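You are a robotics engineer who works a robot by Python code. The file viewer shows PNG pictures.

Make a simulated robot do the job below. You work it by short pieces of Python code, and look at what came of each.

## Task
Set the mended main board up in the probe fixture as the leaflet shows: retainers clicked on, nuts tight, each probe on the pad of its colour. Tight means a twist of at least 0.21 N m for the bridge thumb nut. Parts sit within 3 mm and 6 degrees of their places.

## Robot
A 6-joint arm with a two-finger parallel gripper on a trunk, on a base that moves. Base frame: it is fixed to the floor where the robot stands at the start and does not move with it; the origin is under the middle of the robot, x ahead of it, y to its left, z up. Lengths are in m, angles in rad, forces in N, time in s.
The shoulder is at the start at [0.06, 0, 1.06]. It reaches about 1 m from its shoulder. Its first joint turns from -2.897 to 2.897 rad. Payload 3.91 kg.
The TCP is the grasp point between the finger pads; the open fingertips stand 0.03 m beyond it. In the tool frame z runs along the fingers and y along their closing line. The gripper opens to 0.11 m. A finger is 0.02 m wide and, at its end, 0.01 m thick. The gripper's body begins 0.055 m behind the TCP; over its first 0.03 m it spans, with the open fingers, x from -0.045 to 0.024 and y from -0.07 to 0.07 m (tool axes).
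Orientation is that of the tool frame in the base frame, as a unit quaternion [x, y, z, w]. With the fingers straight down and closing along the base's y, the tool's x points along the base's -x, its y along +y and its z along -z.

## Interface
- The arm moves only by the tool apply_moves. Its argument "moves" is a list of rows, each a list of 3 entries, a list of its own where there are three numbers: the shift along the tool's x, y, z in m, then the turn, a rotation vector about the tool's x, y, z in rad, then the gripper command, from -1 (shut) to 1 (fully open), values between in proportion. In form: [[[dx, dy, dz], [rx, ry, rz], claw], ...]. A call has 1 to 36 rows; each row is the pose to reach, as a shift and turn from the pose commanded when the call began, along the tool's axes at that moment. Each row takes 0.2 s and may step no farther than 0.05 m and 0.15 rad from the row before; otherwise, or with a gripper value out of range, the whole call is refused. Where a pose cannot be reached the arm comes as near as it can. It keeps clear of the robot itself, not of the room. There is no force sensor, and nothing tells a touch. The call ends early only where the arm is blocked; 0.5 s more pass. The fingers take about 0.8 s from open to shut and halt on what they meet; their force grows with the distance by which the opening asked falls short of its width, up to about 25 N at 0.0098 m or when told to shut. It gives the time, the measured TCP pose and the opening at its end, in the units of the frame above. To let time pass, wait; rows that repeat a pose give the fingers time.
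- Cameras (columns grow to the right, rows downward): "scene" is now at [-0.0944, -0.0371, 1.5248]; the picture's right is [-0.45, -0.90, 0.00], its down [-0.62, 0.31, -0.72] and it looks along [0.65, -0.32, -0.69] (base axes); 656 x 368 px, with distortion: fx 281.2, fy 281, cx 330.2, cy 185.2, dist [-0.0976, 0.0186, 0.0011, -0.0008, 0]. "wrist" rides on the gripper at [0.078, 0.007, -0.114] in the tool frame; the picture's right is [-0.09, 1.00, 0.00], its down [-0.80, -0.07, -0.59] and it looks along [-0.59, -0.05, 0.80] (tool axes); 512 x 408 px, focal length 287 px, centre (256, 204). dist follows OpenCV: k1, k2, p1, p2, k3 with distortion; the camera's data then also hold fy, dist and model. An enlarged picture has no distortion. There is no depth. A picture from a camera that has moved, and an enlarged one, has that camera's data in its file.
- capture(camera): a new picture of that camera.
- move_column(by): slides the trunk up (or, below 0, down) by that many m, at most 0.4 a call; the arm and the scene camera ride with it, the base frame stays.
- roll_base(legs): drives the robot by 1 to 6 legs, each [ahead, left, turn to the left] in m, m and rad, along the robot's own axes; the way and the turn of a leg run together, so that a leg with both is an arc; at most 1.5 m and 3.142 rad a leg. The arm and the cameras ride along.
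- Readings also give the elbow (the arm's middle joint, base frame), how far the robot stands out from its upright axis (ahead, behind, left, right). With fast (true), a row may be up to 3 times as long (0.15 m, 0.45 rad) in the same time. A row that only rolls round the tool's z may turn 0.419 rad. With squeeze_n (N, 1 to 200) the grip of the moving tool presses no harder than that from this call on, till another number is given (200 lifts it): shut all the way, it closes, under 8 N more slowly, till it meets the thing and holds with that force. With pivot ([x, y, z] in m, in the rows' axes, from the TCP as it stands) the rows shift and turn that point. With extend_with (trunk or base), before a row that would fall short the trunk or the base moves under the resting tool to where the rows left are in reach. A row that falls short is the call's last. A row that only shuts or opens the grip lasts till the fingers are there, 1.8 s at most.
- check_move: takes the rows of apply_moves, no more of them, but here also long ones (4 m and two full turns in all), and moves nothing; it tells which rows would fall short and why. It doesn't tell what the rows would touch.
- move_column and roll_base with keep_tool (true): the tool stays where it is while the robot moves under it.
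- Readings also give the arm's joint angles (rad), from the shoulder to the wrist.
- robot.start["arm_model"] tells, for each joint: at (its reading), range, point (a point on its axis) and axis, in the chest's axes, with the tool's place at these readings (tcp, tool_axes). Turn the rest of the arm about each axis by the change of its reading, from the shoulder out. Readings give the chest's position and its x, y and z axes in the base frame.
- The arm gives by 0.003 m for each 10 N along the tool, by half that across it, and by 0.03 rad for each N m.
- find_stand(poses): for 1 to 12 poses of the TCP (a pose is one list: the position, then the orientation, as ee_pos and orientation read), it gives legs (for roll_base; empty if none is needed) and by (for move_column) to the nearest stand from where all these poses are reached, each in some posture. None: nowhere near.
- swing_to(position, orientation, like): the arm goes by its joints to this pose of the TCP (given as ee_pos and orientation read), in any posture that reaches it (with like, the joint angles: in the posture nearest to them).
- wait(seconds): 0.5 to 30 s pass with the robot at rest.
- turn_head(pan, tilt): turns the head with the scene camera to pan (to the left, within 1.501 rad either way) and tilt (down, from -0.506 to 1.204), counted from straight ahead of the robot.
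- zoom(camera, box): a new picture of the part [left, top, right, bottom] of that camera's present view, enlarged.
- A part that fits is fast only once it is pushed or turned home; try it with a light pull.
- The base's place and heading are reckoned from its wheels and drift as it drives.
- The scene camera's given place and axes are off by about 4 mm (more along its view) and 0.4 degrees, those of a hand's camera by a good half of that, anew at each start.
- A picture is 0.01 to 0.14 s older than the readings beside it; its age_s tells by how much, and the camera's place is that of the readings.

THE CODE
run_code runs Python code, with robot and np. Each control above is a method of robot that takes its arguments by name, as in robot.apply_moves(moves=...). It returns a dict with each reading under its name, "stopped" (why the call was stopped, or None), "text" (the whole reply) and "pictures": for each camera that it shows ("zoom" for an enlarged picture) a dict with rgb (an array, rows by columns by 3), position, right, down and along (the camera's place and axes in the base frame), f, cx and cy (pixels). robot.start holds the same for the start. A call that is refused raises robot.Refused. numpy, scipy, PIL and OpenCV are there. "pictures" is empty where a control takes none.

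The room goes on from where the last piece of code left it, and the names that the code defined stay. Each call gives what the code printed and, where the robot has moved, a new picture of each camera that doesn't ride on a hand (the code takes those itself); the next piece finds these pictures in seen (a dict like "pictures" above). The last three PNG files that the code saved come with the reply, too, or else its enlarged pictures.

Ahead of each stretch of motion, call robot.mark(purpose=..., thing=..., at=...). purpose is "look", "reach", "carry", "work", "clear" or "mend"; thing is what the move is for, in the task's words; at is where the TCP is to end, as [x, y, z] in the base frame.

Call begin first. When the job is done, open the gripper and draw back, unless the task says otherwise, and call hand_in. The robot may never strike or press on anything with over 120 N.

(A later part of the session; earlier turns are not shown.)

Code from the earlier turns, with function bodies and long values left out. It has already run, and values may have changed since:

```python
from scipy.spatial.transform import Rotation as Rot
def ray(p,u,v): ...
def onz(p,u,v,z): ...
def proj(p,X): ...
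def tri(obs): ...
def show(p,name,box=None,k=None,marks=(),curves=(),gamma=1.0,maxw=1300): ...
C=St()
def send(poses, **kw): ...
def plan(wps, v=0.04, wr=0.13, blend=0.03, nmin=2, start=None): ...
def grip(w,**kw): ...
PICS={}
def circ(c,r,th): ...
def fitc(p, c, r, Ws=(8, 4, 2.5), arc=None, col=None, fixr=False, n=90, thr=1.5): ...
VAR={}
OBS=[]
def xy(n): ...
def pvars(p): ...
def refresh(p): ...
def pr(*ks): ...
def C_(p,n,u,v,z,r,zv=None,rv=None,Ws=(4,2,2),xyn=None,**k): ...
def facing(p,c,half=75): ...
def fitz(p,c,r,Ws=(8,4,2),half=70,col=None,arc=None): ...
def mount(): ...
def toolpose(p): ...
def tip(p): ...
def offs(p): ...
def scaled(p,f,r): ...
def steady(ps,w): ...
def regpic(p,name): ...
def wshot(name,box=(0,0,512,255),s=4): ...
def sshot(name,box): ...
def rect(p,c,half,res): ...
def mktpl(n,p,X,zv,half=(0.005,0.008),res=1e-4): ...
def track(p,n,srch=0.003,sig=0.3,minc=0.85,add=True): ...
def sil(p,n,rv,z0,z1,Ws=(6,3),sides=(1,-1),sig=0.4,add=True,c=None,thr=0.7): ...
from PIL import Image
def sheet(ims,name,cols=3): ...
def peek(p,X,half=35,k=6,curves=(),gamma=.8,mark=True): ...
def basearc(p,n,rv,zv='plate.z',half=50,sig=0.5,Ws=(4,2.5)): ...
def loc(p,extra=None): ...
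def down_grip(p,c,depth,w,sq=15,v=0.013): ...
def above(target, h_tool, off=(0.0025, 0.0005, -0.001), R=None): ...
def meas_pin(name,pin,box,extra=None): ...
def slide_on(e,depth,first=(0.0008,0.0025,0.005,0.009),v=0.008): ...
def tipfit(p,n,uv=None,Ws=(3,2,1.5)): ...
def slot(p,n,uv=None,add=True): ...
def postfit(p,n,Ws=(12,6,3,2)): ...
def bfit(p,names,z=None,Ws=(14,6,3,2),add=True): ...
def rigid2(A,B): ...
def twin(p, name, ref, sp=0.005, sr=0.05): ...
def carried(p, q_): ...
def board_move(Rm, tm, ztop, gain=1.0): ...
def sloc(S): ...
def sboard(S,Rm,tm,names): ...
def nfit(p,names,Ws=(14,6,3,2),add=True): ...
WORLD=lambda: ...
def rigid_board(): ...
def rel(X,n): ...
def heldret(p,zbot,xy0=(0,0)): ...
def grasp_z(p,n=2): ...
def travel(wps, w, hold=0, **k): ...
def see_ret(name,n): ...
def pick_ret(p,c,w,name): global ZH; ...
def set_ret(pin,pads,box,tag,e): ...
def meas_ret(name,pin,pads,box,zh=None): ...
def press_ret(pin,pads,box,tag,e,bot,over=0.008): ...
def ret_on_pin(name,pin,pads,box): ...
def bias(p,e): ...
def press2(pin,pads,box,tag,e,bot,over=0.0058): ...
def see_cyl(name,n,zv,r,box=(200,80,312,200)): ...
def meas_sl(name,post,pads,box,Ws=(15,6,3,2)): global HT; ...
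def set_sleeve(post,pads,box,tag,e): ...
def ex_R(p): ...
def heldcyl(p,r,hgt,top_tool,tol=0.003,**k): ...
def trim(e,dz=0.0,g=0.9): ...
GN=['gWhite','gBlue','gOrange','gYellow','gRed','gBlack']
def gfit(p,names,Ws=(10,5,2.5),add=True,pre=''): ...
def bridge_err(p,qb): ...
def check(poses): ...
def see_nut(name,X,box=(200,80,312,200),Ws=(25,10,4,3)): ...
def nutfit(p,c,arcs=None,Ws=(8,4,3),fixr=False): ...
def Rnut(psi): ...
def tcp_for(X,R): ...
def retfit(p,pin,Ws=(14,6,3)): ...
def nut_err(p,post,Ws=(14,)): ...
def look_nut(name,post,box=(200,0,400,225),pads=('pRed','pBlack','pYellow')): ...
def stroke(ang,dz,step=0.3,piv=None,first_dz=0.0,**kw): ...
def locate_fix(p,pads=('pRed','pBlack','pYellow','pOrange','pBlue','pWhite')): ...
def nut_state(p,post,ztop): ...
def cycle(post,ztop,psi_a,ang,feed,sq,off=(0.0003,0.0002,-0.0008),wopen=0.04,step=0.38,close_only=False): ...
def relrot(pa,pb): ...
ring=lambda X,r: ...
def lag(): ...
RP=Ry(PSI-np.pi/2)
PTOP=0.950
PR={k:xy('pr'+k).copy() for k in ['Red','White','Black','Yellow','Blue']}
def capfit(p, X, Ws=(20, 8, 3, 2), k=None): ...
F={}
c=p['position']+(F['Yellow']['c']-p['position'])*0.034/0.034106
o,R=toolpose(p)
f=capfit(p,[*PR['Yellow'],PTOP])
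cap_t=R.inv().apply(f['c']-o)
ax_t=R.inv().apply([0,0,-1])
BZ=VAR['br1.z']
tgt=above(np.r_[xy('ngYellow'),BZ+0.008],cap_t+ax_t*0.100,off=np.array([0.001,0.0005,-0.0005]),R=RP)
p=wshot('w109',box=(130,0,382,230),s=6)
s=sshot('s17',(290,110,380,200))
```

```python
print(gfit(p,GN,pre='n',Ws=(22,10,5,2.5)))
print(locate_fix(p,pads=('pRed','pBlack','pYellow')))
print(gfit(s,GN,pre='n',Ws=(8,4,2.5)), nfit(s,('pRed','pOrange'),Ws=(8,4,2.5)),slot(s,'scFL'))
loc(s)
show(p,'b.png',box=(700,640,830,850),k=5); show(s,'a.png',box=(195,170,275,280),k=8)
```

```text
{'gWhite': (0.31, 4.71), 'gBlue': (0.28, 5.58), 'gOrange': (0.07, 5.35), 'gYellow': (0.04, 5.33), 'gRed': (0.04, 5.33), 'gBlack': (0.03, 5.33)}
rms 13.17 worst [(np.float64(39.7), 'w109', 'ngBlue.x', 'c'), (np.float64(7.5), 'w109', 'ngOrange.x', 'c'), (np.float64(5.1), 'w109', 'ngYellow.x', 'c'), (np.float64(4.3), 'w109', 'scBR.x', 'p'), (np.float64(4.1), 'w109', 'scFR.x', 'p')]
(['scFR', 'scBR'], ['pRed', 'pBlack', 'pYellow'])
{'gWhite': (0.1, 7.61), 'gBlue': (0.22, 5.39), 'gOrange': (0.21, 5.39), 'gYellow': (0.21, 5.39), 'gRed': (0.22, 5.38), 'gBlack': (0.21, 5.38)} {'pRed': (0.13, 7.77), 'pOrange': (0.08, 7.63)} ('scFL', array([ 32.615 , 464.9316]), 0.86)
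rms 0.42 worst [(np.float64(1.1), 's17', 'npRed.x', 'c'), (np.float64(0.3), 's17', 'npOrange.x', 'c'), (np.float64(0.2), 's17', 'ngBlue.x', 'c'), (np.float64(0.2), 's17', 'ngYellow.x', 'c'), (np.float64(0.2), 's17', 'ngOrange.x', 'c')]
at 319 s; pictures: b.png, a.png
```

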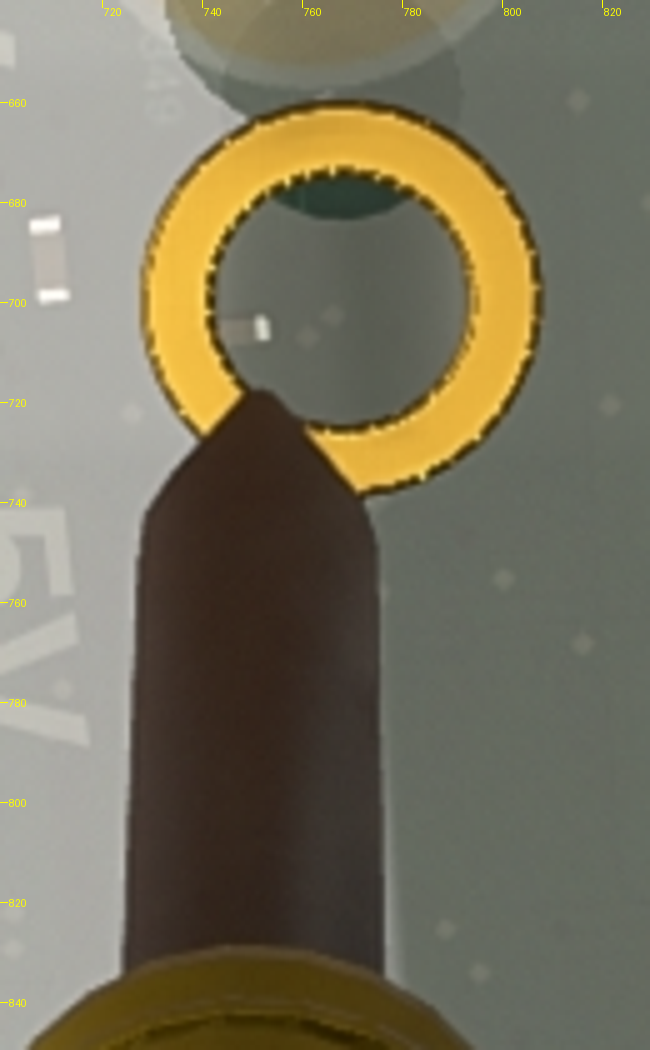

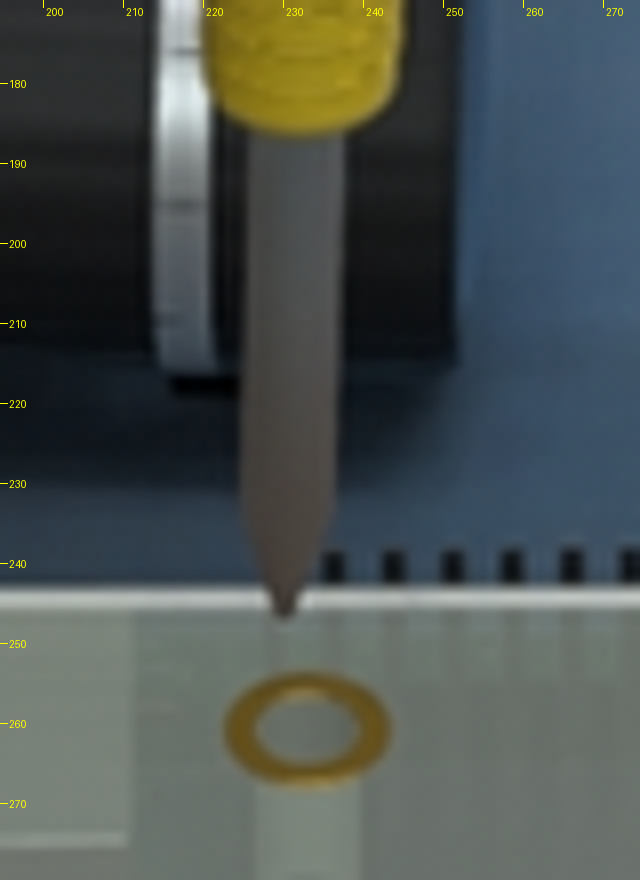

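```python
OBS[:]=[o for o in OBS if not(o['pic']=='w109')]
for k in pvars(p): 
    if k.startswith('w109#'): VAR[k]=0.0
refresh(p)
print(gfit(p,['gOrange','gYellow','gRed','gBlack'],pre='n',Ws=(22,10,5,2.5))); print(locate_fix(p,pads=('pRed','pBlack','pYellow')))
T,rs=tri([(p,752,720.5),(s,230,246)]); o,R=toolpose(p); tip_t=R.inv().apply(T-o)
print(T,rs,'tip in tool',tip_t*1e3,'bush - tip',(np.r_[xy('ngYellow'),BZ]-T)*1e3,offs(p))
f=capfit(p,o+R.apply(cap_t)); capw=f['c']; print('cap',R.inv().apply(capw-o)*1e3,'len',np.linalg.norm(capw-T),'lean',(capw-T)[:2]/0.1)
```

```text
{'gOrange': (0.07, 5.35), 'gYellow': (0.04, 5.33), 'gRed': (0.04, 5.33), 'gBlack': (0.03, 5.33)}
rms 0.42 worst [(np.float64(0.8), 'w109', 'npRed.x', 'c'), (np.float64(0.5), 'w109', 'ngBlack.x', 'c'), (np.float64(0.5), 'w109', 'ngYellow.x', 'c'), (np.float64(0.4), 'w109', 'ngRed.x', 'c'), (np.float64(0.4), 'w109', 'npBlack.x', 'c')]
(['scFR', 'scBR'], ['pRed', 'pBlack', 'pYellow'])
[ 0.6146 -0.2924  0.9376] [0.0001 0.0001] tip in tool [  2.3225   0.0812 100.7477] bush - tip [  1.9077  -1.4585 -11.7179] (array([-0.0006,  0.0003,  0.0002]), array([-0.0015,  0.0036, -0.0004]))
cap [ 0.253  -0.2274  3.7319] len 0.09703834536304641 lean [ 0.0014 -0.0193]
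at 319 s; pictures: none, as the robot has not moved
```

```python
def aim(T,capw,k,h,g=1.0):
    # turn the held probe upright about its point and put the point h above bush k
    a=(capw-T)/np.linalg.norm(capw-T); rv=np.cross(a,[0,0,1.0]); assert np.linalg.norm(rv)<0.06
    d=np.r_[xy('ng'+k),BZ+h]-T; assert np.linalg.norm(d[:2])<0.007 and -0.03<d[2]<0.001
    tt=C.R.inv().apply(T-OT[0]); X=C.p+C.R.apply(tt); ps=[]
    n=2 if abs(d[2])>0.005 else 1
    for i in range(n):
        t=(i+1)/n; tl=min(1,t*1.6); R_=Rot.from_rotvec(rv*tl)*C.R
        ps.append((X+np.r_[d[:2]*g*tl,d[2]*t]-R_.apply(tt),R_,0.0))
    return send(ps)
OT=toolpose(p); aim(T,capw,'Yellow',0.002)
def relook(name,k,bushes,pads):
    p=wshot(name,box=(150,0,362,230),s=6)
    gfit(p,bushes,pre='n',Ws=(22,10,5,2.5)); locate_fix(p,pads=pads); o,R=toolpose(p); T=o+R.apply(tip_t)
    print('bush - tip',np.round((np.r_[xy('ng'+k),BZ]-T)*1e3,2),'lean',np.round((R.apply(cap_t-tip_t))[:2]/.097,3),offs(p))
    peek(p,np.r_[xy('ng'+k),BZ],110,4,[proj(p,T)[None]],mark=False).save('a.png'); return p,T
cap_t=R.inv().apply(capw-o)
p,T=relook('w110','Yellow',['gOrange','gRed','gBlack'],('pRed','pBlack','pYellow'))
```

```text
t 319.8 rows 2 cmd [ 0.6173 -0.2944  1.0284] err mm [-0.6  2.6 -0. ] mrad [ 3.  7. -2.] w 0.0108 chest z 1.0603 stopped None
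rms 0.38 worst [(np.float64(0.7), 'w110', 'npRed.x', 'c'), (np.float64(0.4), 'w110', 'ngBlack.x', 'c'), (np.float64(0.4), 'w110', 'ngRed.x', 'c'), (np.float64(0.3), 'w110', 'npYellow.x', 'c'), (np.float64(0.3), 'w110', 'npBlack.x', 'c')]
bush - tip [ 0.05 -0.56 -0.83] lean [ 0.004 -0.005] (array([-0.0004,  0.0006, -0.0009]), array([ 0.0032,  0.0077, -0.0018]))
at 320 s; pictures: scene, a.png
```

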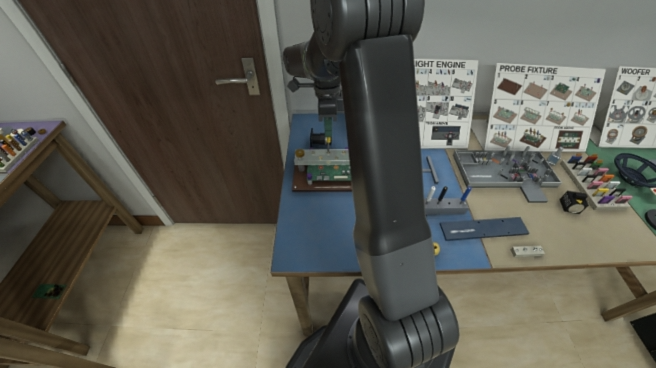

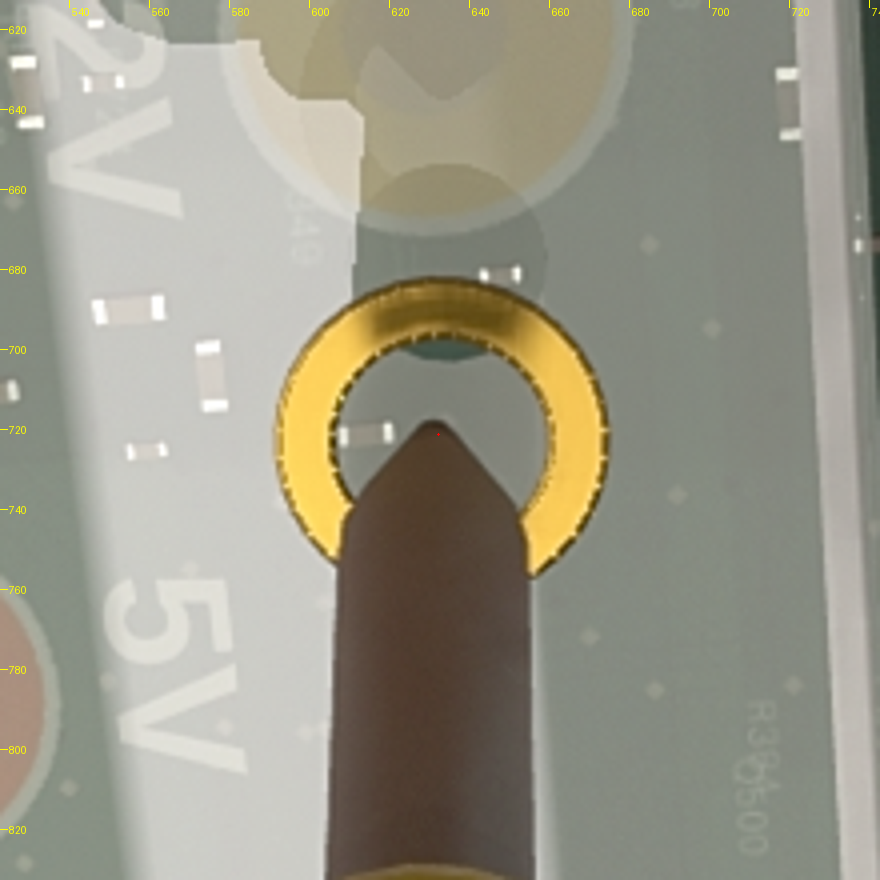

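```python
BRD=VAR['board.z']
def slide_in(T,k,gap=0.001,v=0.011):
    d=np.r_[xy('ng'+k),BRD+gap]-T; assert np.linalg.norm(d[:2])<0.002 and -0.048<d[2]<-0.03
    P=C.p.copy(); fr=[0.12,0.36,0.62,0.84,0.96,1.0]
    return send([(P+np.r_[d[:2]*0.9,d[2]*t],C.R,0.0) for t in fr])
slide_in(T,'Yellow')
p=wshot('w111',box=(150,0,362,230),s=6); gfit(p,['gOrange','gRed'],pre='n',Ws=(22,10,5,2.5)); print(locate_fix(p,pads=('pRed','pOrange')))
o,R=toolpose(p); f=capfit(p,o+R.apply(cap_t)); T=o+R.apply(tip_t)
print('cap in tool',R.inv().apply(f['c']-o)*1e3,'pad - tip',(np.r_[xy('npYellow'),BRD]-T)*1e3,offs(p))
show(p,'b.png',k=0.75,marks=[proj(p,T)],curves=[f['E']])
s=sshot('s18',(290,110,380,200)); show(s,'a.png',k=1.6)
```

```text
t 321.3 rows 6 cmd [ 0.6173 -0.2949  0.9882] err mm [0.9 0.7 0.7] mrad [-3.  7.  1.] w 0.0108 chest z 1.0603 stopped None
rms 0.99 worst [(np.float64(1.6), 'w111', 'ngOrange.x', 'c'), (np.float64(1.0), 'w111', 'npRed.x', 'c'), (np.float64(0.9), 'w111', 'npOrange.x', 'c'), (np.float64(0.6), 'w111', 'scBR.x', 'p'), (np.float64(0.5), 'w111', 'ngRed.x', 'c')]
(['scBR'], ['pRed', 'pOrange'])
cap in tool [ 0.0816 -0.2533  3.7359] pad - tip [-1.647   0.63   -1.7211] (array([ 0.0003,  0.0002, -0.0002]), array([-0.0028,  0.0072, -0.0014]))
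at 321 s; pictures: scene, b.png, a.png
```

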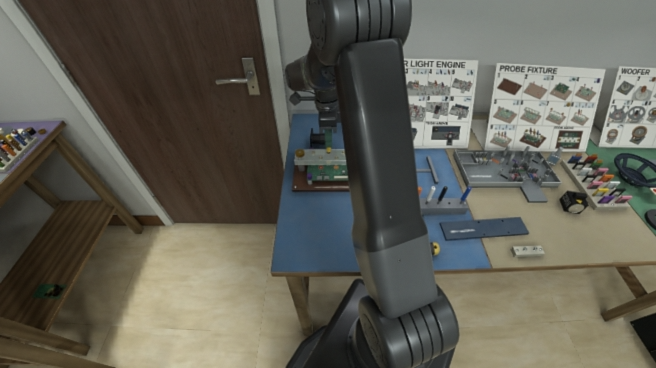

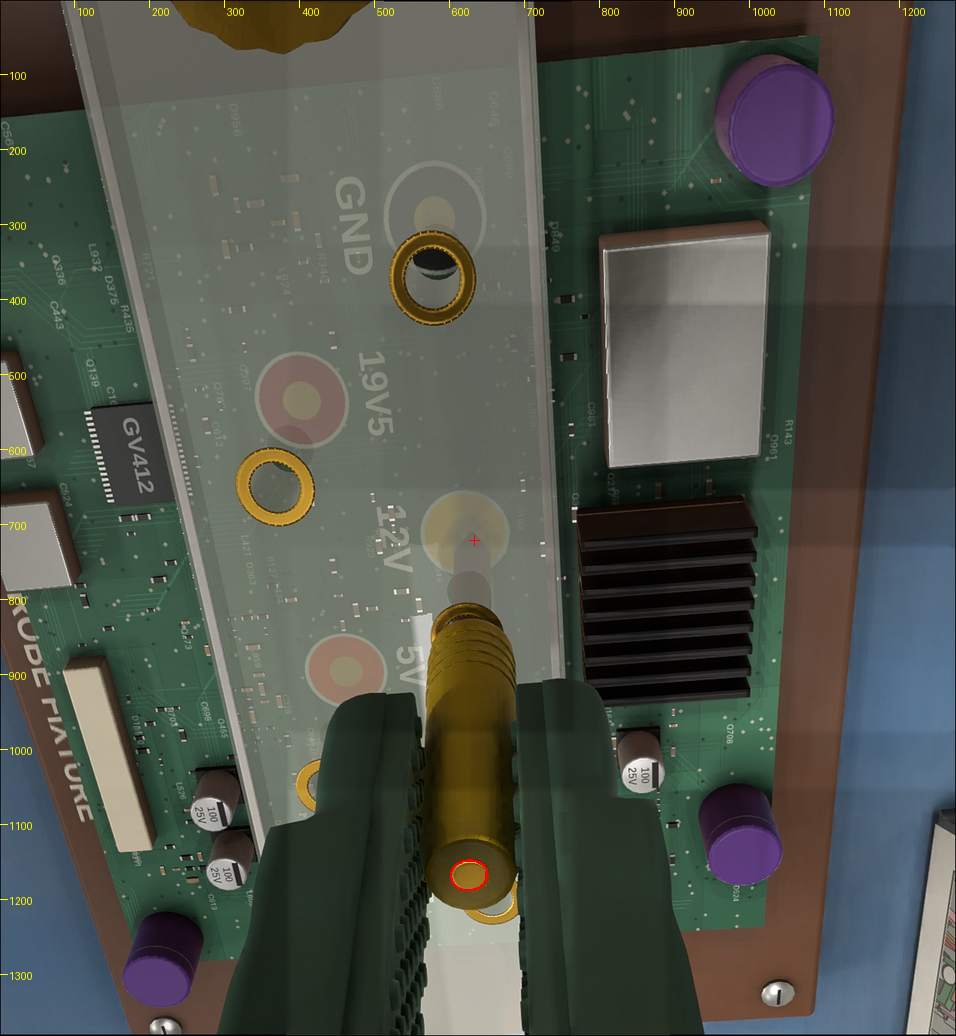

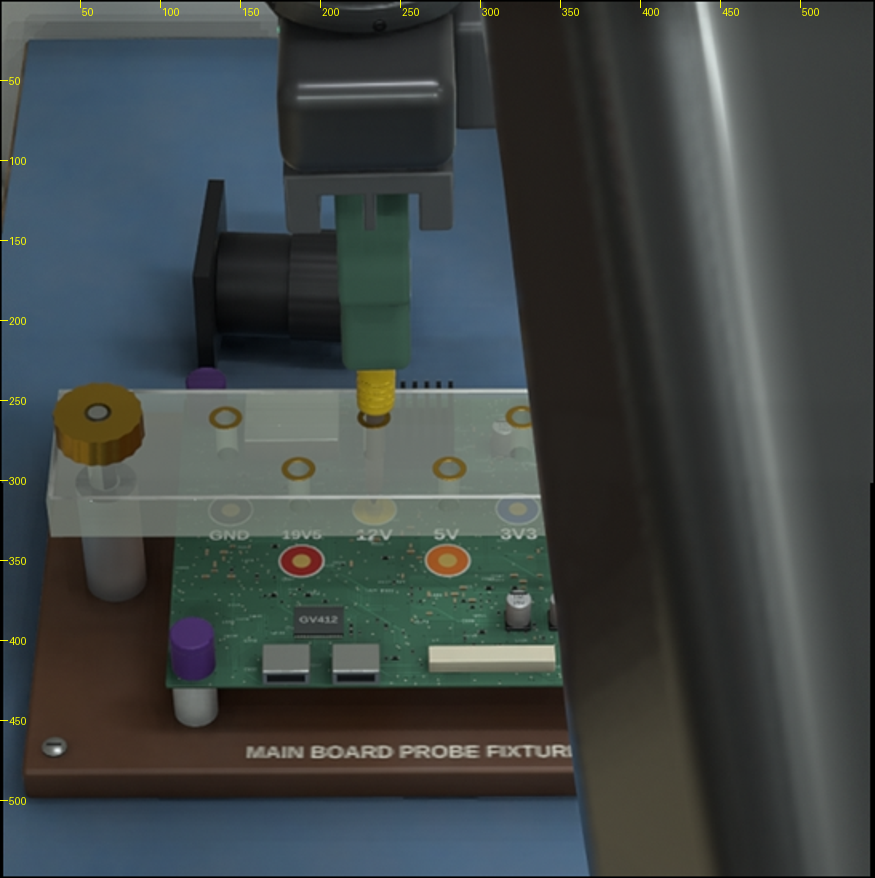

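```python
send([(C.p+[-0.0008,0.0003,-0.002],C.R,0.0)])
p=wshot('w112',box=(200,80,312,230),s=6); o,R=toolpose(p); f1=capfit(p,o+R.apply(cap_t)); print(f1['uv'])
robot.mark(purpose='clear',thing='yellow probe',at=[float(C.p[0]),float(C.p[1]),1.035])
grip(0.032)
p2=wshot('w113',box=(200,80,312,230),s=6); f2=capfit(p2,f1['c']); print(f2['uv'])
I=Image.new('RGB',(1344,900)); I.paste(show(p,None,k=1,gamma=.9),(0,0)); I.paste(show(p2,None,k=1,gamma=.9),(672,0)); I.save('b.png')
s=sshot('s19',(300,125,360,185)); show(s,'a.png',k=2.5)
```

```text
t 321.8 rows 1 cmd [ 0.6165 -0.2946  0.9862] err mm [ 1.3 -0.   0.4] mrad [-1.  2.  1.] w 0.0108 chest z 1.0603 stopped None
[325.2867 687.5549]
t 322.6 rows 1 cmd [ 0.6165 -0.2946  0.9862] err mm [ 1.2 -0.4 -0.7] mrad [-3.  4.  1.] w 0.0317 chest z 1.0603 stopped None
[322.698 698.846]
at 323 s; pictures: scene, b.png, a.png
```

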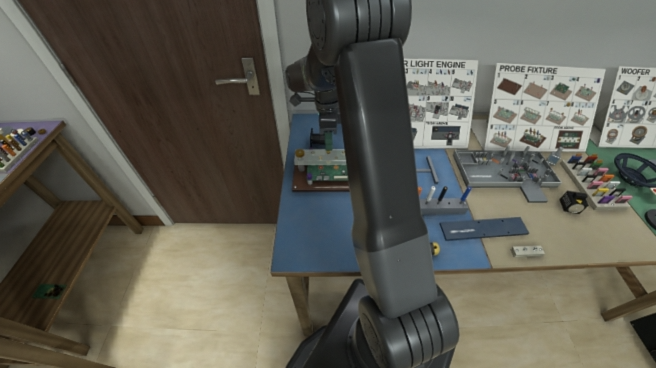

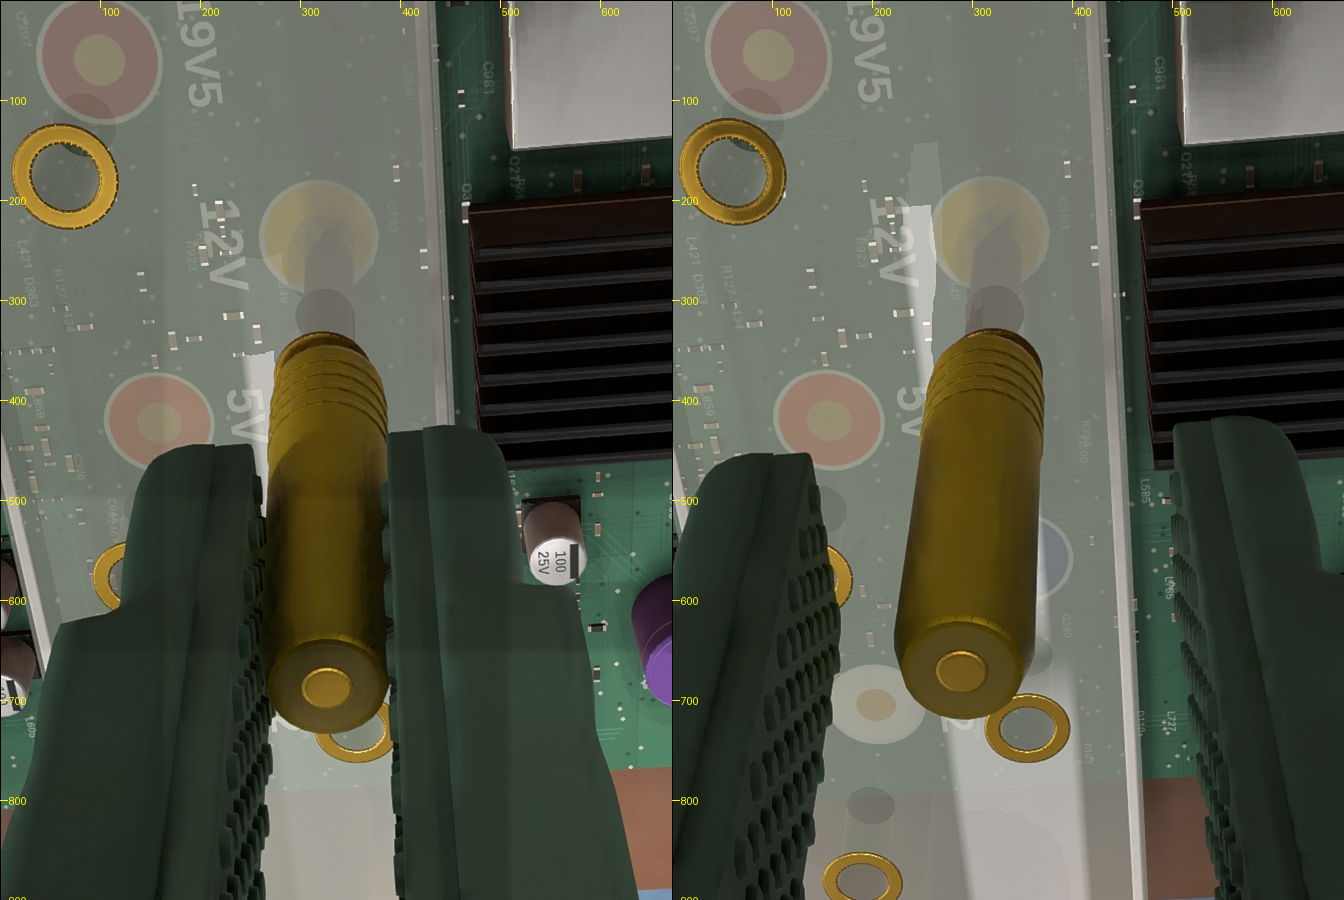

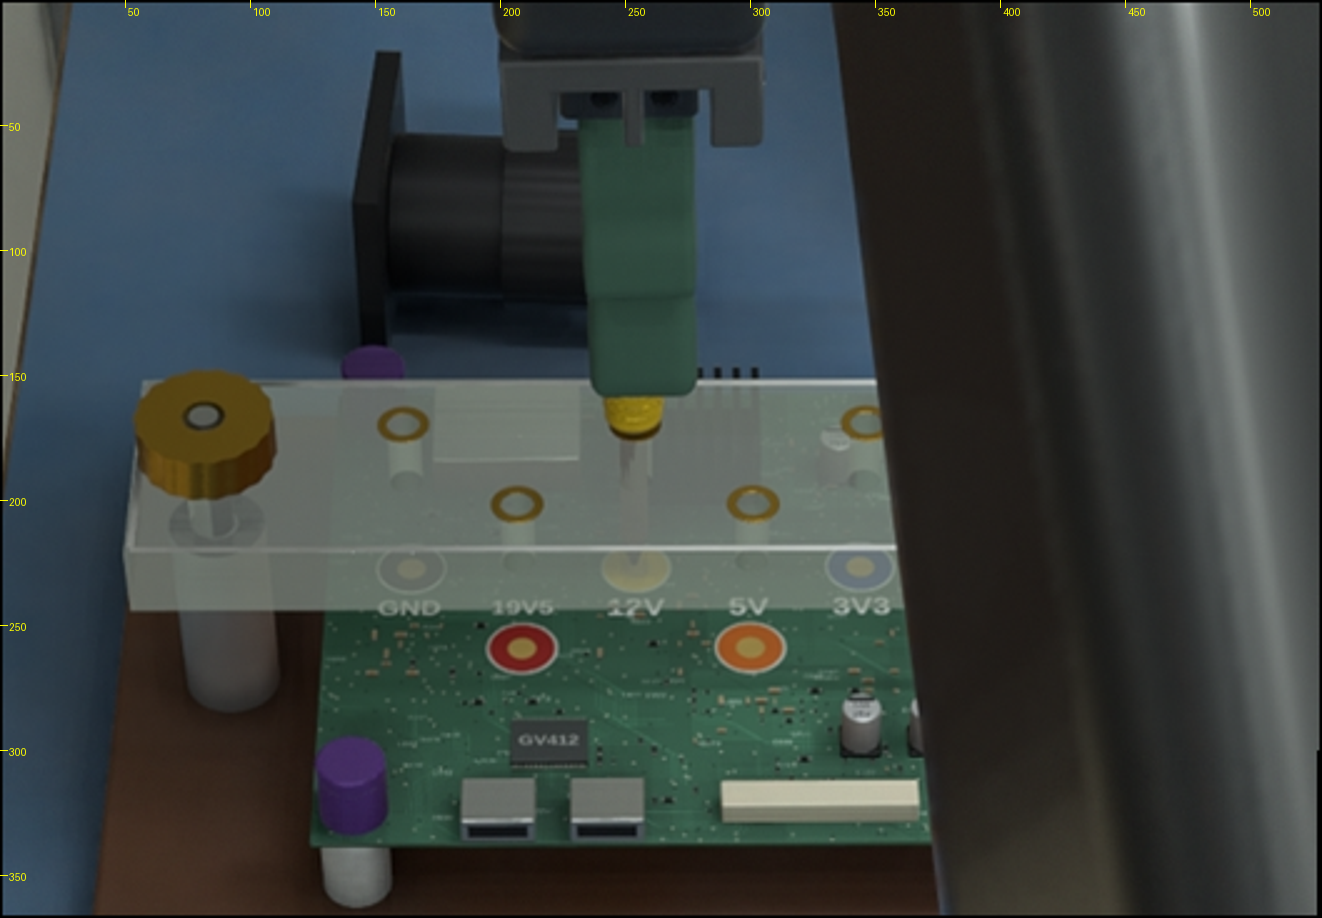

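```python
from scipy.ndimage import map_coordinates, gaussian_filter
p109=PICS['w109']
def capfit(p,X,Ws=(20,8,3,2),span=.004):
    u,v=proj(p,X); s_=p['f']/((np.array(X)-p['position'])@p['along']); r=.002*s_
    H,W=p['rgb'].shape[:2]
    if not(r*1.3<u<W-r*1.3 and r*1.3<v<H-r*1.3): return None
    g=gaussian_filter(p['rgb'].astype(float),(1,1,0)); th=np.linspace(0,2*np.pi,40,endpoint=False); best=[]
    c0=proj(p,circ(np.array(X),.00205,th))-[u,v]; n0=c0/np.linalg.norm(c0,axis=1)[:,None]
    du,dv=np.meshgrid(*[np.arange(-span*s_,span*s_,1.5)]*2); U=u+du.ravel()[:,None]; V=v+dv.ravel()[:,None]
    smp=lambda P:np.stack([map_coordinates(g[...,c],[V+P[:,1],U+P[:,0]],order=1,mode='nearest') for c in range(3)],-1)
    sc=np.minimum(np.linalg.norm(smp(c0+2*n0)-smp(c0-2*n0),axis=-1),25).mean(1); i=sc.argmax()
    return fitc(p,onz(p,U[i,0],V[i,0],X[2]),.00205,Ws=(4,2),n=60)
OUT=np.array([(752,717.5),(746,720.5),(740,727),(734,734),(729,742),(727.6,755),(727,770),(726,795),(725,820),(776.3,820),(776,795),(775.5,770),(775,752),(772,740),(767,733),(761,726),(757,720.5)])-[752,720.5]
def findtip(p,X,span=45):
    u,v=proj(p,X); g=gaussian_filter(p['rgb'].astype(float),(1,1,0))
    t=np.roll(OUT,-1,0)-np.roll(OUT,1,0); t[8]=OUT[8]-OUT[7]; t[9]=OUT[10]-OUT[9]; n=np.c_[t[:,1],-t[:,0]]; n/=np.linalg.norm(n,axis=1)[:,None]
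    du,dv=np.meshgrid(*[np.arange(-span,span,0.5)]*2); U=u+du.ravel()[:,None]; V=v+dv.ravel()[:,None]
    smp=lambda P:np.stack([map_coordinates(g[...,c],[V+P[:,1],U+P[:,0]],order=1,mode='nearest') for c in range(3)],-1)
    sc=np.sqrt(np.linalg.norm(smp(OUT+1.5*n)-smp(OUT-1.5*n),axis=-1)).mean(1); i=sc.argmax()
    return np.array([U[i,0],V[i,0]]),sc[i]
def onlen(p,uv,capw,L=0.097):
    o,d=ray(p,*uv); d=d/np.linalg.norm(d); b=(capw-o)@d; return o+d*(b+np.sqrt(b*b-np.sum((capw-o)**2)+L*L))
print(findtip(p109,onz(p109,760,730,0.9376)), capfit(p2,f1['c'])['uv'])
def to_rack(k,name,zc=1.032):
    tgt=np.r_[PR[k],PTOP+0.03+0.014]-[0.002,0.001,0]
    robot.mark(purpose='reach',thing=k.lower()+' probe',at=[*map(float,PR[k]),PTOP+0.005])
    travel([(np.r_[C.p[:2],zc],C.R),(np.r_[tgt[:2],zc-0.012],RP),(tgt,RP)],0.032,blend=0.016)
    p=wshot(name,box=(200,80,312,230),s=6); f=capfit(p,[*PR[k],PTOP+0.0005]); c=f['c']
    print(k,'cap',c,round(f['r']*1e3,2),round(f['res'],2),'from tip',np.round((c-tip(p))*1e3,2),offs(p)); show(p,'b.png',k=1,curves=[f['E']]); return p,c
print(np.round([x[0] for x in plan([(np.r_[C.p[:2],1.032],C.R,0),(np.r_[PR['Red'],1.02],RP,0),(np.r_[PR['Red'],0.994],RP,0)],blend=0.016)],3))
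```

```text
(array([751.5, 721.5]), np.float64(10.836541798049977)) [288.3698 671.1827]
[[ 0.617 -0.295  1.008]
 [ 0.607 -0.307  1.031]
 [ 0.585 -0.34   1.03 ]
 [ 0.562 -0.372  1.028]
 [ 0.539 -0.404  1.026]
 [ 0.516 -0.437  1.024]
 [ 0.493 -0.469  1.023]
 [ 0.471 -0.502  1.021]
 [ 0.46  -0.516  1.008]
 [ 0.46  -0.516  0.994]]
at 323 s; pictures: none, as the robot has not moved
```

```python
p,c=to_rack('Red','w114',zc=1.04)
s=sshot('s20',(290,115,380,200)); show(s,'a.png',k=1.6)
```

```text
t 326.0 rows 11 cmd [ 0.4584 -0.5169  0.994 ] err mm [ 3.9 -0.2  0.7] mrad [-1.  1.  3.] w 0.0317 chest z 1.0603 stopped None
Red cap [ 0.4603 -0.5161  0.9505] 2.02 0.25 from tip [ -1.52   1.65 -13.67] (array([ 0.0035, -0.0008,  0.0002]), array([-0.002 ,  0.0038,  0.003 ]))
at 326 s; pictures: scene, b.png, a.png
```

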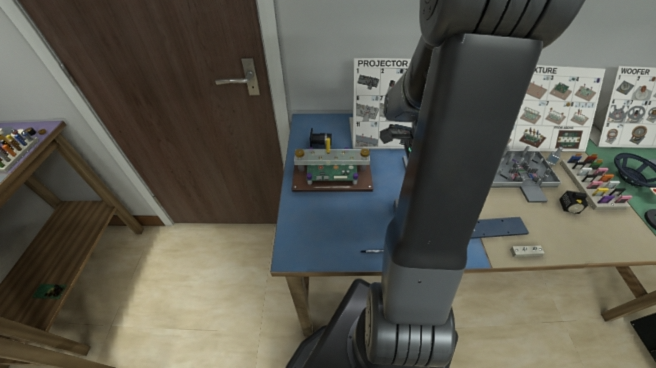

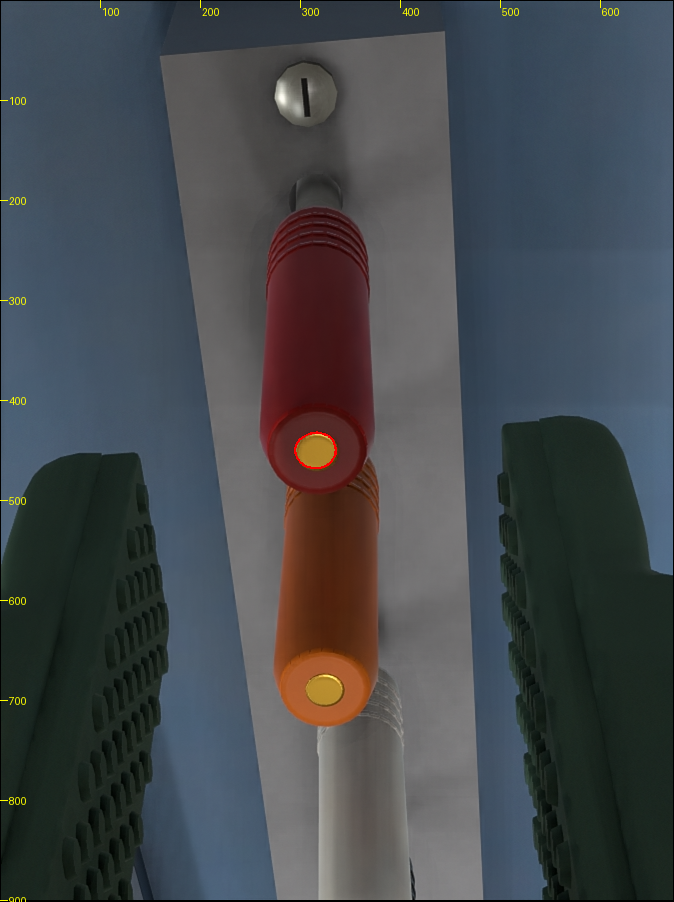

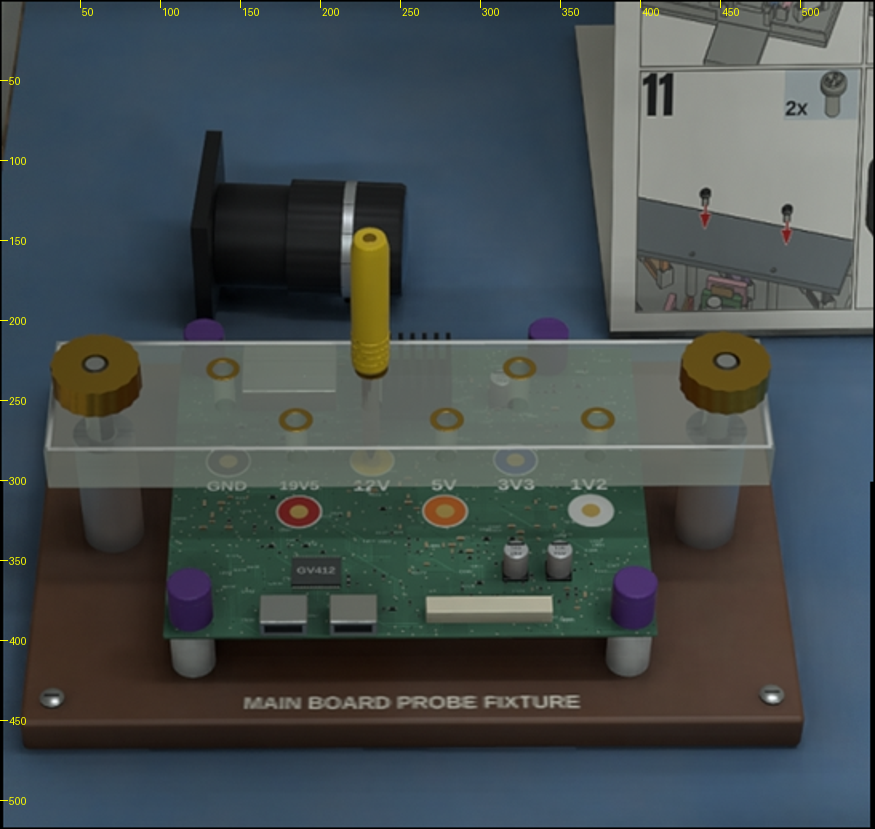

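```python
def take(k,p,c,name):
    global cap_t,ax_t
    down_grip(p,c,0.0245,0.032,sq=15,v=0.015)
    p=wshot(name,box=(200,80,312,230),s=6); o,R=toolpose(p)
    f=capfit(p,o+R.apply([0,0,0.0045])); zc_=0.5*(f['c'][2]+PTOP+0.0003); capw=onz(p,*f['uv'],zc_)
    cap_t=R.inv().apply(capw-o); ax_t=R.inv().apply([0,0,-1]); print('cap in tool',cap_t*1e3,round(f['r']*1e3,2),round(f['res'],2),offs(p))
    show(p,'b.png',k=1,curves=[f['E']])
    assert 0.009<C.last['gripper_width']<0.0125 and np.abs(cap_t-[0,0,0.0045]).max()<0.004
def carry(k,zc,via=None):
    tgt=above(np.r_[xy('ng'+k),BZ+0.009],cap_t+ax_t*0.097,off=np.array([0.0,0.001,0.0]),R=RP)
    robot.mark(purpose='carry',thing=k.lower()+' probe',at=[*map(float,xy('ng'+k)),0.986])
    wps=[(np.r_[C.p[:2],zc[0]],RP)]+([(np.array(via),RP)] if via is not None else [])+[(np.r_[tgt[:2],zc[1]],RP),(tgt,RP)]
    travel(wps,0.0,v=0.035,blend=0.018)
def measure(k,name,bushes,pads,sname=None):
    global cap_t,tip_t,OT
    p=wshot(name,box=(130,0,382,230),s=6)
    print(gfit(p,bushes,pre='n',Ws=(22,10,5,2.5))); print(locate_fix(p,pads=pads)); o,R=OT=toolpose(p)
    f=capfit(p,o+R.apply(cap_t),span=.002); capw=f['c']; uv,sc=findtip(p,o+R.apply(cap_t+ax_t*0.097)); T=onlen(p,uv,capw)
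    cap_t=R.inv().apply(capw-o); tip_t=R.inv().apply(T-o)
    print('cap',cap_t*1e3,'tip',tip_t*1e3,round(sc,1),'bush - tip',np.round((np.r_[xy('ng'+k),BZ]-T)*1e3,2),'lean',np.round((capw-T)[:2]/.097,3),offs(p))
    show(p,'b.png',k=0.7,curves=[f['E'],uv+OUT],marks=[(*proj(p,[*xy('ng'+k),BZ]),k)])
    if sname:
        s=sshot(sname,(295,115,375,190)); show(s,'a.png',k=1.6,marks=[proj(s,T),proj(s,[*xy('ng'+k),BZ])])
    return p,T,capw
take('Red',p,c,'w115')
carry('Red',(1.055,1.052))
p,T,capw=measure('Red','w116',['gRed','gBlack'],('pRed','pBlack'),'s21')
```

```text
t 327.1 rows 4 cmd [ 0.4568 -0.5153  0.9558] err mm [1.8 1.5 0.4] mrad [-1.  1.  3.] w 0.0317 chest z 1.0603 stopped None
t 328.8 rows 1 cmd [ 0.4568 -0.5153  0.9558] err mm [1.8 1.7 0.6] mrad [-2.  4.  1.] w 0.0109 chest z 1.0603 stopped None
cap in tool [-1.3875 -0.2032  4.9819] 2.02 0.36 (array([ 0.0016,  0.0014, -0.0001]), array([-0.0018,  0.0058,  0.0021]))
t 331.9 rows 13 cmd [ 0.5911 -0.2707  1.0369] err mm [2.3 2.1 0.6] mrad [-1. -1.  3.] w 0.0108 chest z 1.0606 stopped None
{'gRed': (0.05, 5.34), 'gBlack': (0.05, 5.34)}
rms 0.51 worst [(np.float64(0.7), 'w116', 'npRed.x', 'c'), (np.float64(0.7), 'w116', 'scFL.x', 'p'), (np.float64(0.5), 'w116', 'ngRed.x', 'c'), (np.float64(0.4), 'w116', 'ngBlack.x', 'c'), (np.float64(0.3), 'w116', 'npBlack.x', 'c')]
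(['scFL', 'scBR'], ['pRed', 'pBlack'])
cap [-1.4573 -0.1567  4.982 ] tip [  1.0599  -0.0166 101.9492] 11.5 bush - tip [-1.34 -2.35 -9.66] lean [-0.    -0.025] (array([0.0018, 0.0012, 0.0006]), array([-0.0012, -0.    ,  0.0018]))
at 332 s; pictures: scene, b.png, a.png
```

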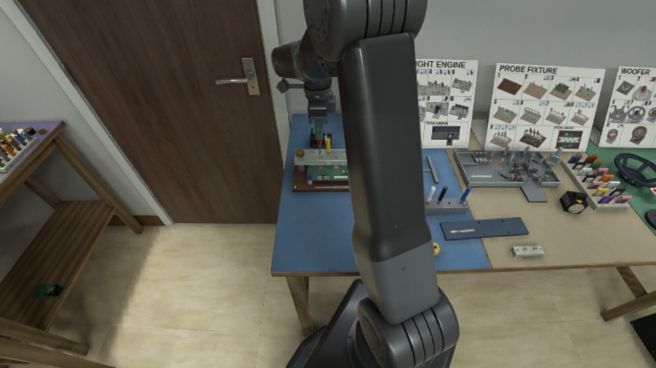

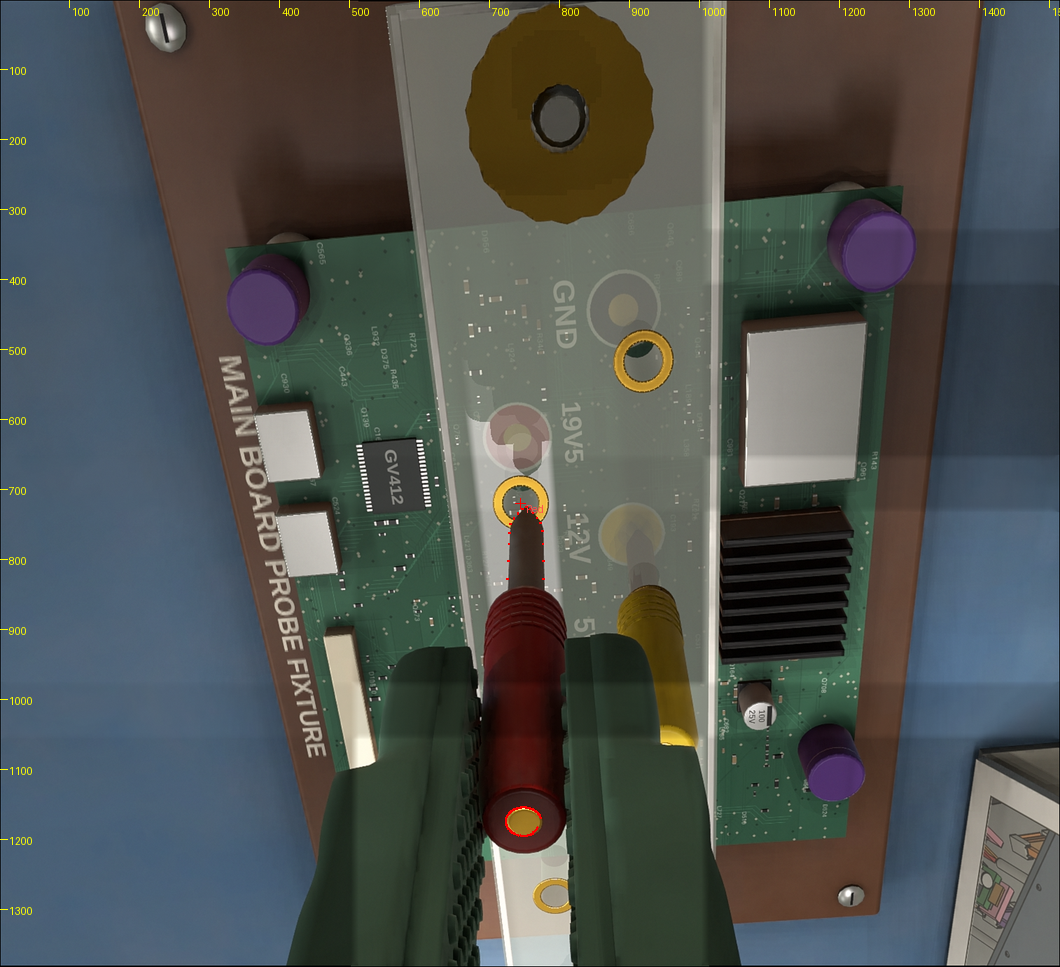

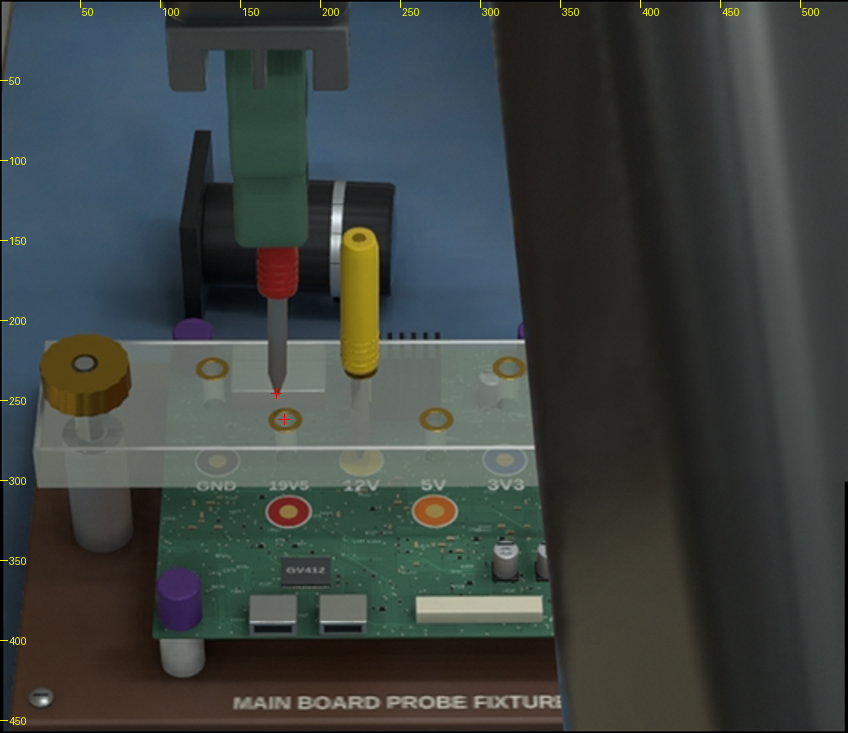

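```python
def insert(k,T,capw,names,bushes,pads,b2,p2):
    aim(T,capw,k,0.002)
    p,T=relook(names[0],k,bushes,pads)
    slide_in(T,k,gap=0.0005)
    p=wshot(names[1],box=(130,0,382,230),s=6); print(gfit(p,b2,pre='n',Ws=(22,10,5,2.5))); print(locate_fix(p,pads=p2))
    o,R=toolpose(p); f=capfit(p,o+R.apply(cap_t),span=.002); T=o+R.apply(tip_t)
    print('cap in tool',R.inv().apply(f['c']-o)*1e3,'pad - tip',(np.r_[xy('np'+k),BRD]-T)*1e3,'bush - tip',(xy('ng'+k)-T[:2])*1e3,offs(p))
    show(p,'b.png',k=0.7,marks=[proj(p,T)],curves=[f['E']]); return p,T
p,T=insert('Red',T,capw,['w117','w118'],['gBlack'],('pRed','pBlack'),['gBlack'],('pBlack',))
```

```text
t 333.4 rows 2 cmd [ 0.5898 -0.2705  1.0292] err mm [1.  1.4 1.2] mrad [-1. -1.  3.] w 0.0108 chest z 1.0606 stopped None
rms 0.44 worst [(np.float64(0.7), 'w117', 'npRed.x', 'c'), (np.float64(0.3), 'w117', 'scBR.x', 'p'), (np.float64(0.3), 'w117', 'ngBlack.x', 'c'), (np.float64(0.3), 'w117', 'npBlack.x', 'c')]
bush - tip [ 0.18  1.39 -1.84] lean [ 0.001 -0.001] (array([ 0.0017, -0.0003,  0.0005]), array([-0.    ,  0.0009,  0.0016]))
t 334.8 rows 6 cmd [ 0.5899 -0.2693  0.9875] err mm [ 3.   1.2 -0.8] mrad [1. 1. 3.] w 0.0108 chest z 1.0606 stopped None
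{'gBlack': (0.08, 5.33)}
rms 0.24 worst [(np.float64(0.3), 'w118', 'npBlack.x', 'c'), (np.float64(0.1), 'w118', 'ngBlack.x', 'c')]
([], ['pBlack'])
cap in tool [-1.4771 -0.1608  4.9825] pad - tip [-1.4388 -0.2233  0.4034] bush - tip [-0.341  -0.0783] (array([ 0.0022, -0.0001, -0.0004]), array([-0.0005,  0.0025,  0.0014]))
at 335 s; pictures: scene, a.png, b.png
```

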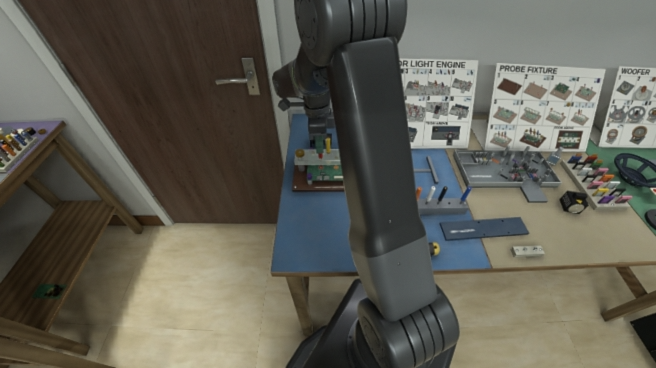

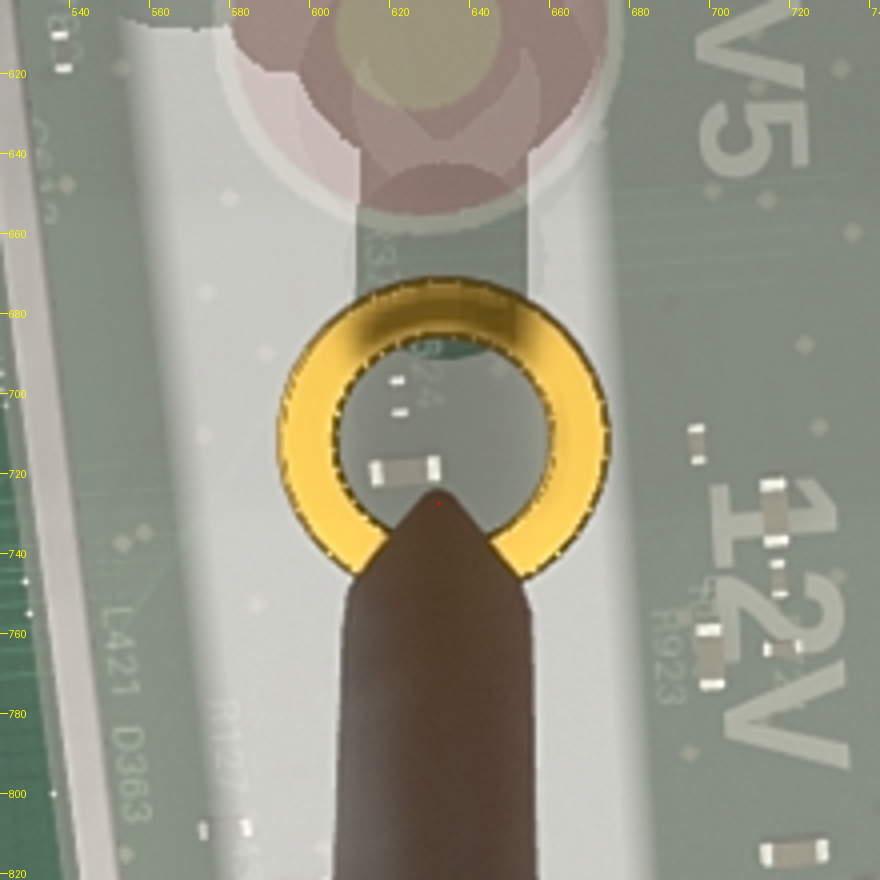

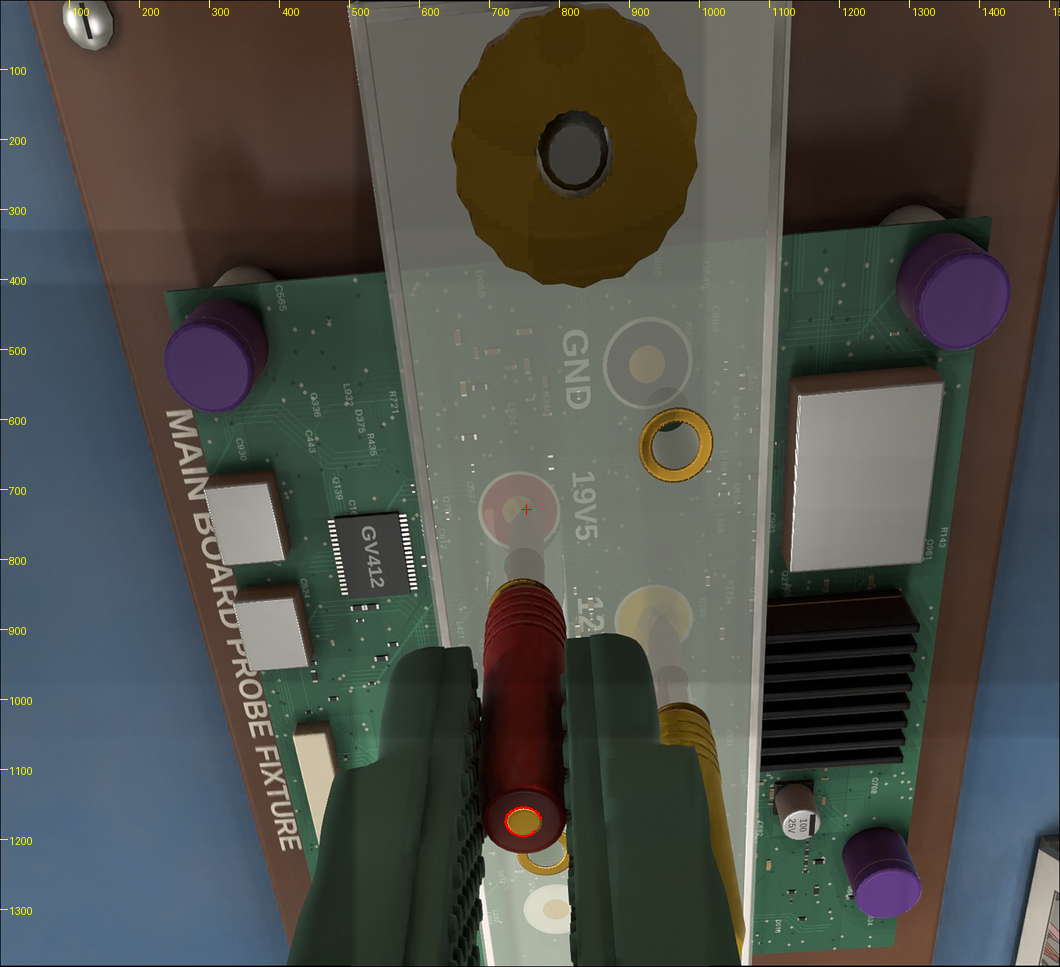

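```python
def release(k,name,b2,p2):
    robot.mark(purpose='clear',thing=k.lower()+' probe',at=[float(C.p[0]),float(C.p[1]),1.04])
    grip(0.032)
    p=wshot(name,box=(130,0,382,230),s=6); gfit(p,b2,pre='n',Ws=(22,10,5,2.5)); locate_fix(p,pads=p2)
    f=capfit(p,np.r_[xy('ng'+k),BRD+0.097],span=.005); print(k,'cap from bush',np.round((f['c'][:2]-xy('ng'+k))*1e3,2),'from pad',np.round((f['c'][:2]-xy('np'+k))*1e3,2),round(f['r']*1e3,2),round(f['res'],2),'from fingers',np.round((f['c']-tip(p))*1e3,1))
    show(p,'a.png',box=(500,500,1100,1380),k=1,curves=[f['E']]); 
    assert np.linalg.norm((f['c']-tip(p))[:2])<0.007
    return p
release('Red','w119',['gBlack'],('pBlack',))
p,c=to_rack('Black','w120',zc=1.04)
```

```text
t 335.6 rows 1 cmd [ 0.5899 -0.2693  0.9875] err mm [ 1.5  0.6 -1.5] mrad [-4.  2.  1.] w 0.0315 chest z 1.0606 stopped None
rms 0.3 worst [(np.float64(0.4), 'w119', 'ngBlack.x', 'c'), (np.float64(0.1), 'w119', 'npBlack.x', 'c')]
Red cap from bush [ 0.86 -0.9 ] from pad [ 1.95 -0.75] 2.01 0.18 from fingers [ 0.3 -2.5 26.2]
t 339.3 rows 13 cmd [ 0.463  -0.6185  0.994 ] err mm [ 1.8  3.4 -1.1] mrad [-3. -0.  1.] w 0.0315 chest z 1.0592 stopped None
Black cap [ 0.4661 -0.6181  0.9505] 2.04 0.32 from tip [  0.41  -2.02 -12.07] (array([ 0.0027,  0.0025, -0.0014]), array([-0.0021,  0.0014,  0.0036]))
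at 339 s; pictures: scene, a.png, b.png
```

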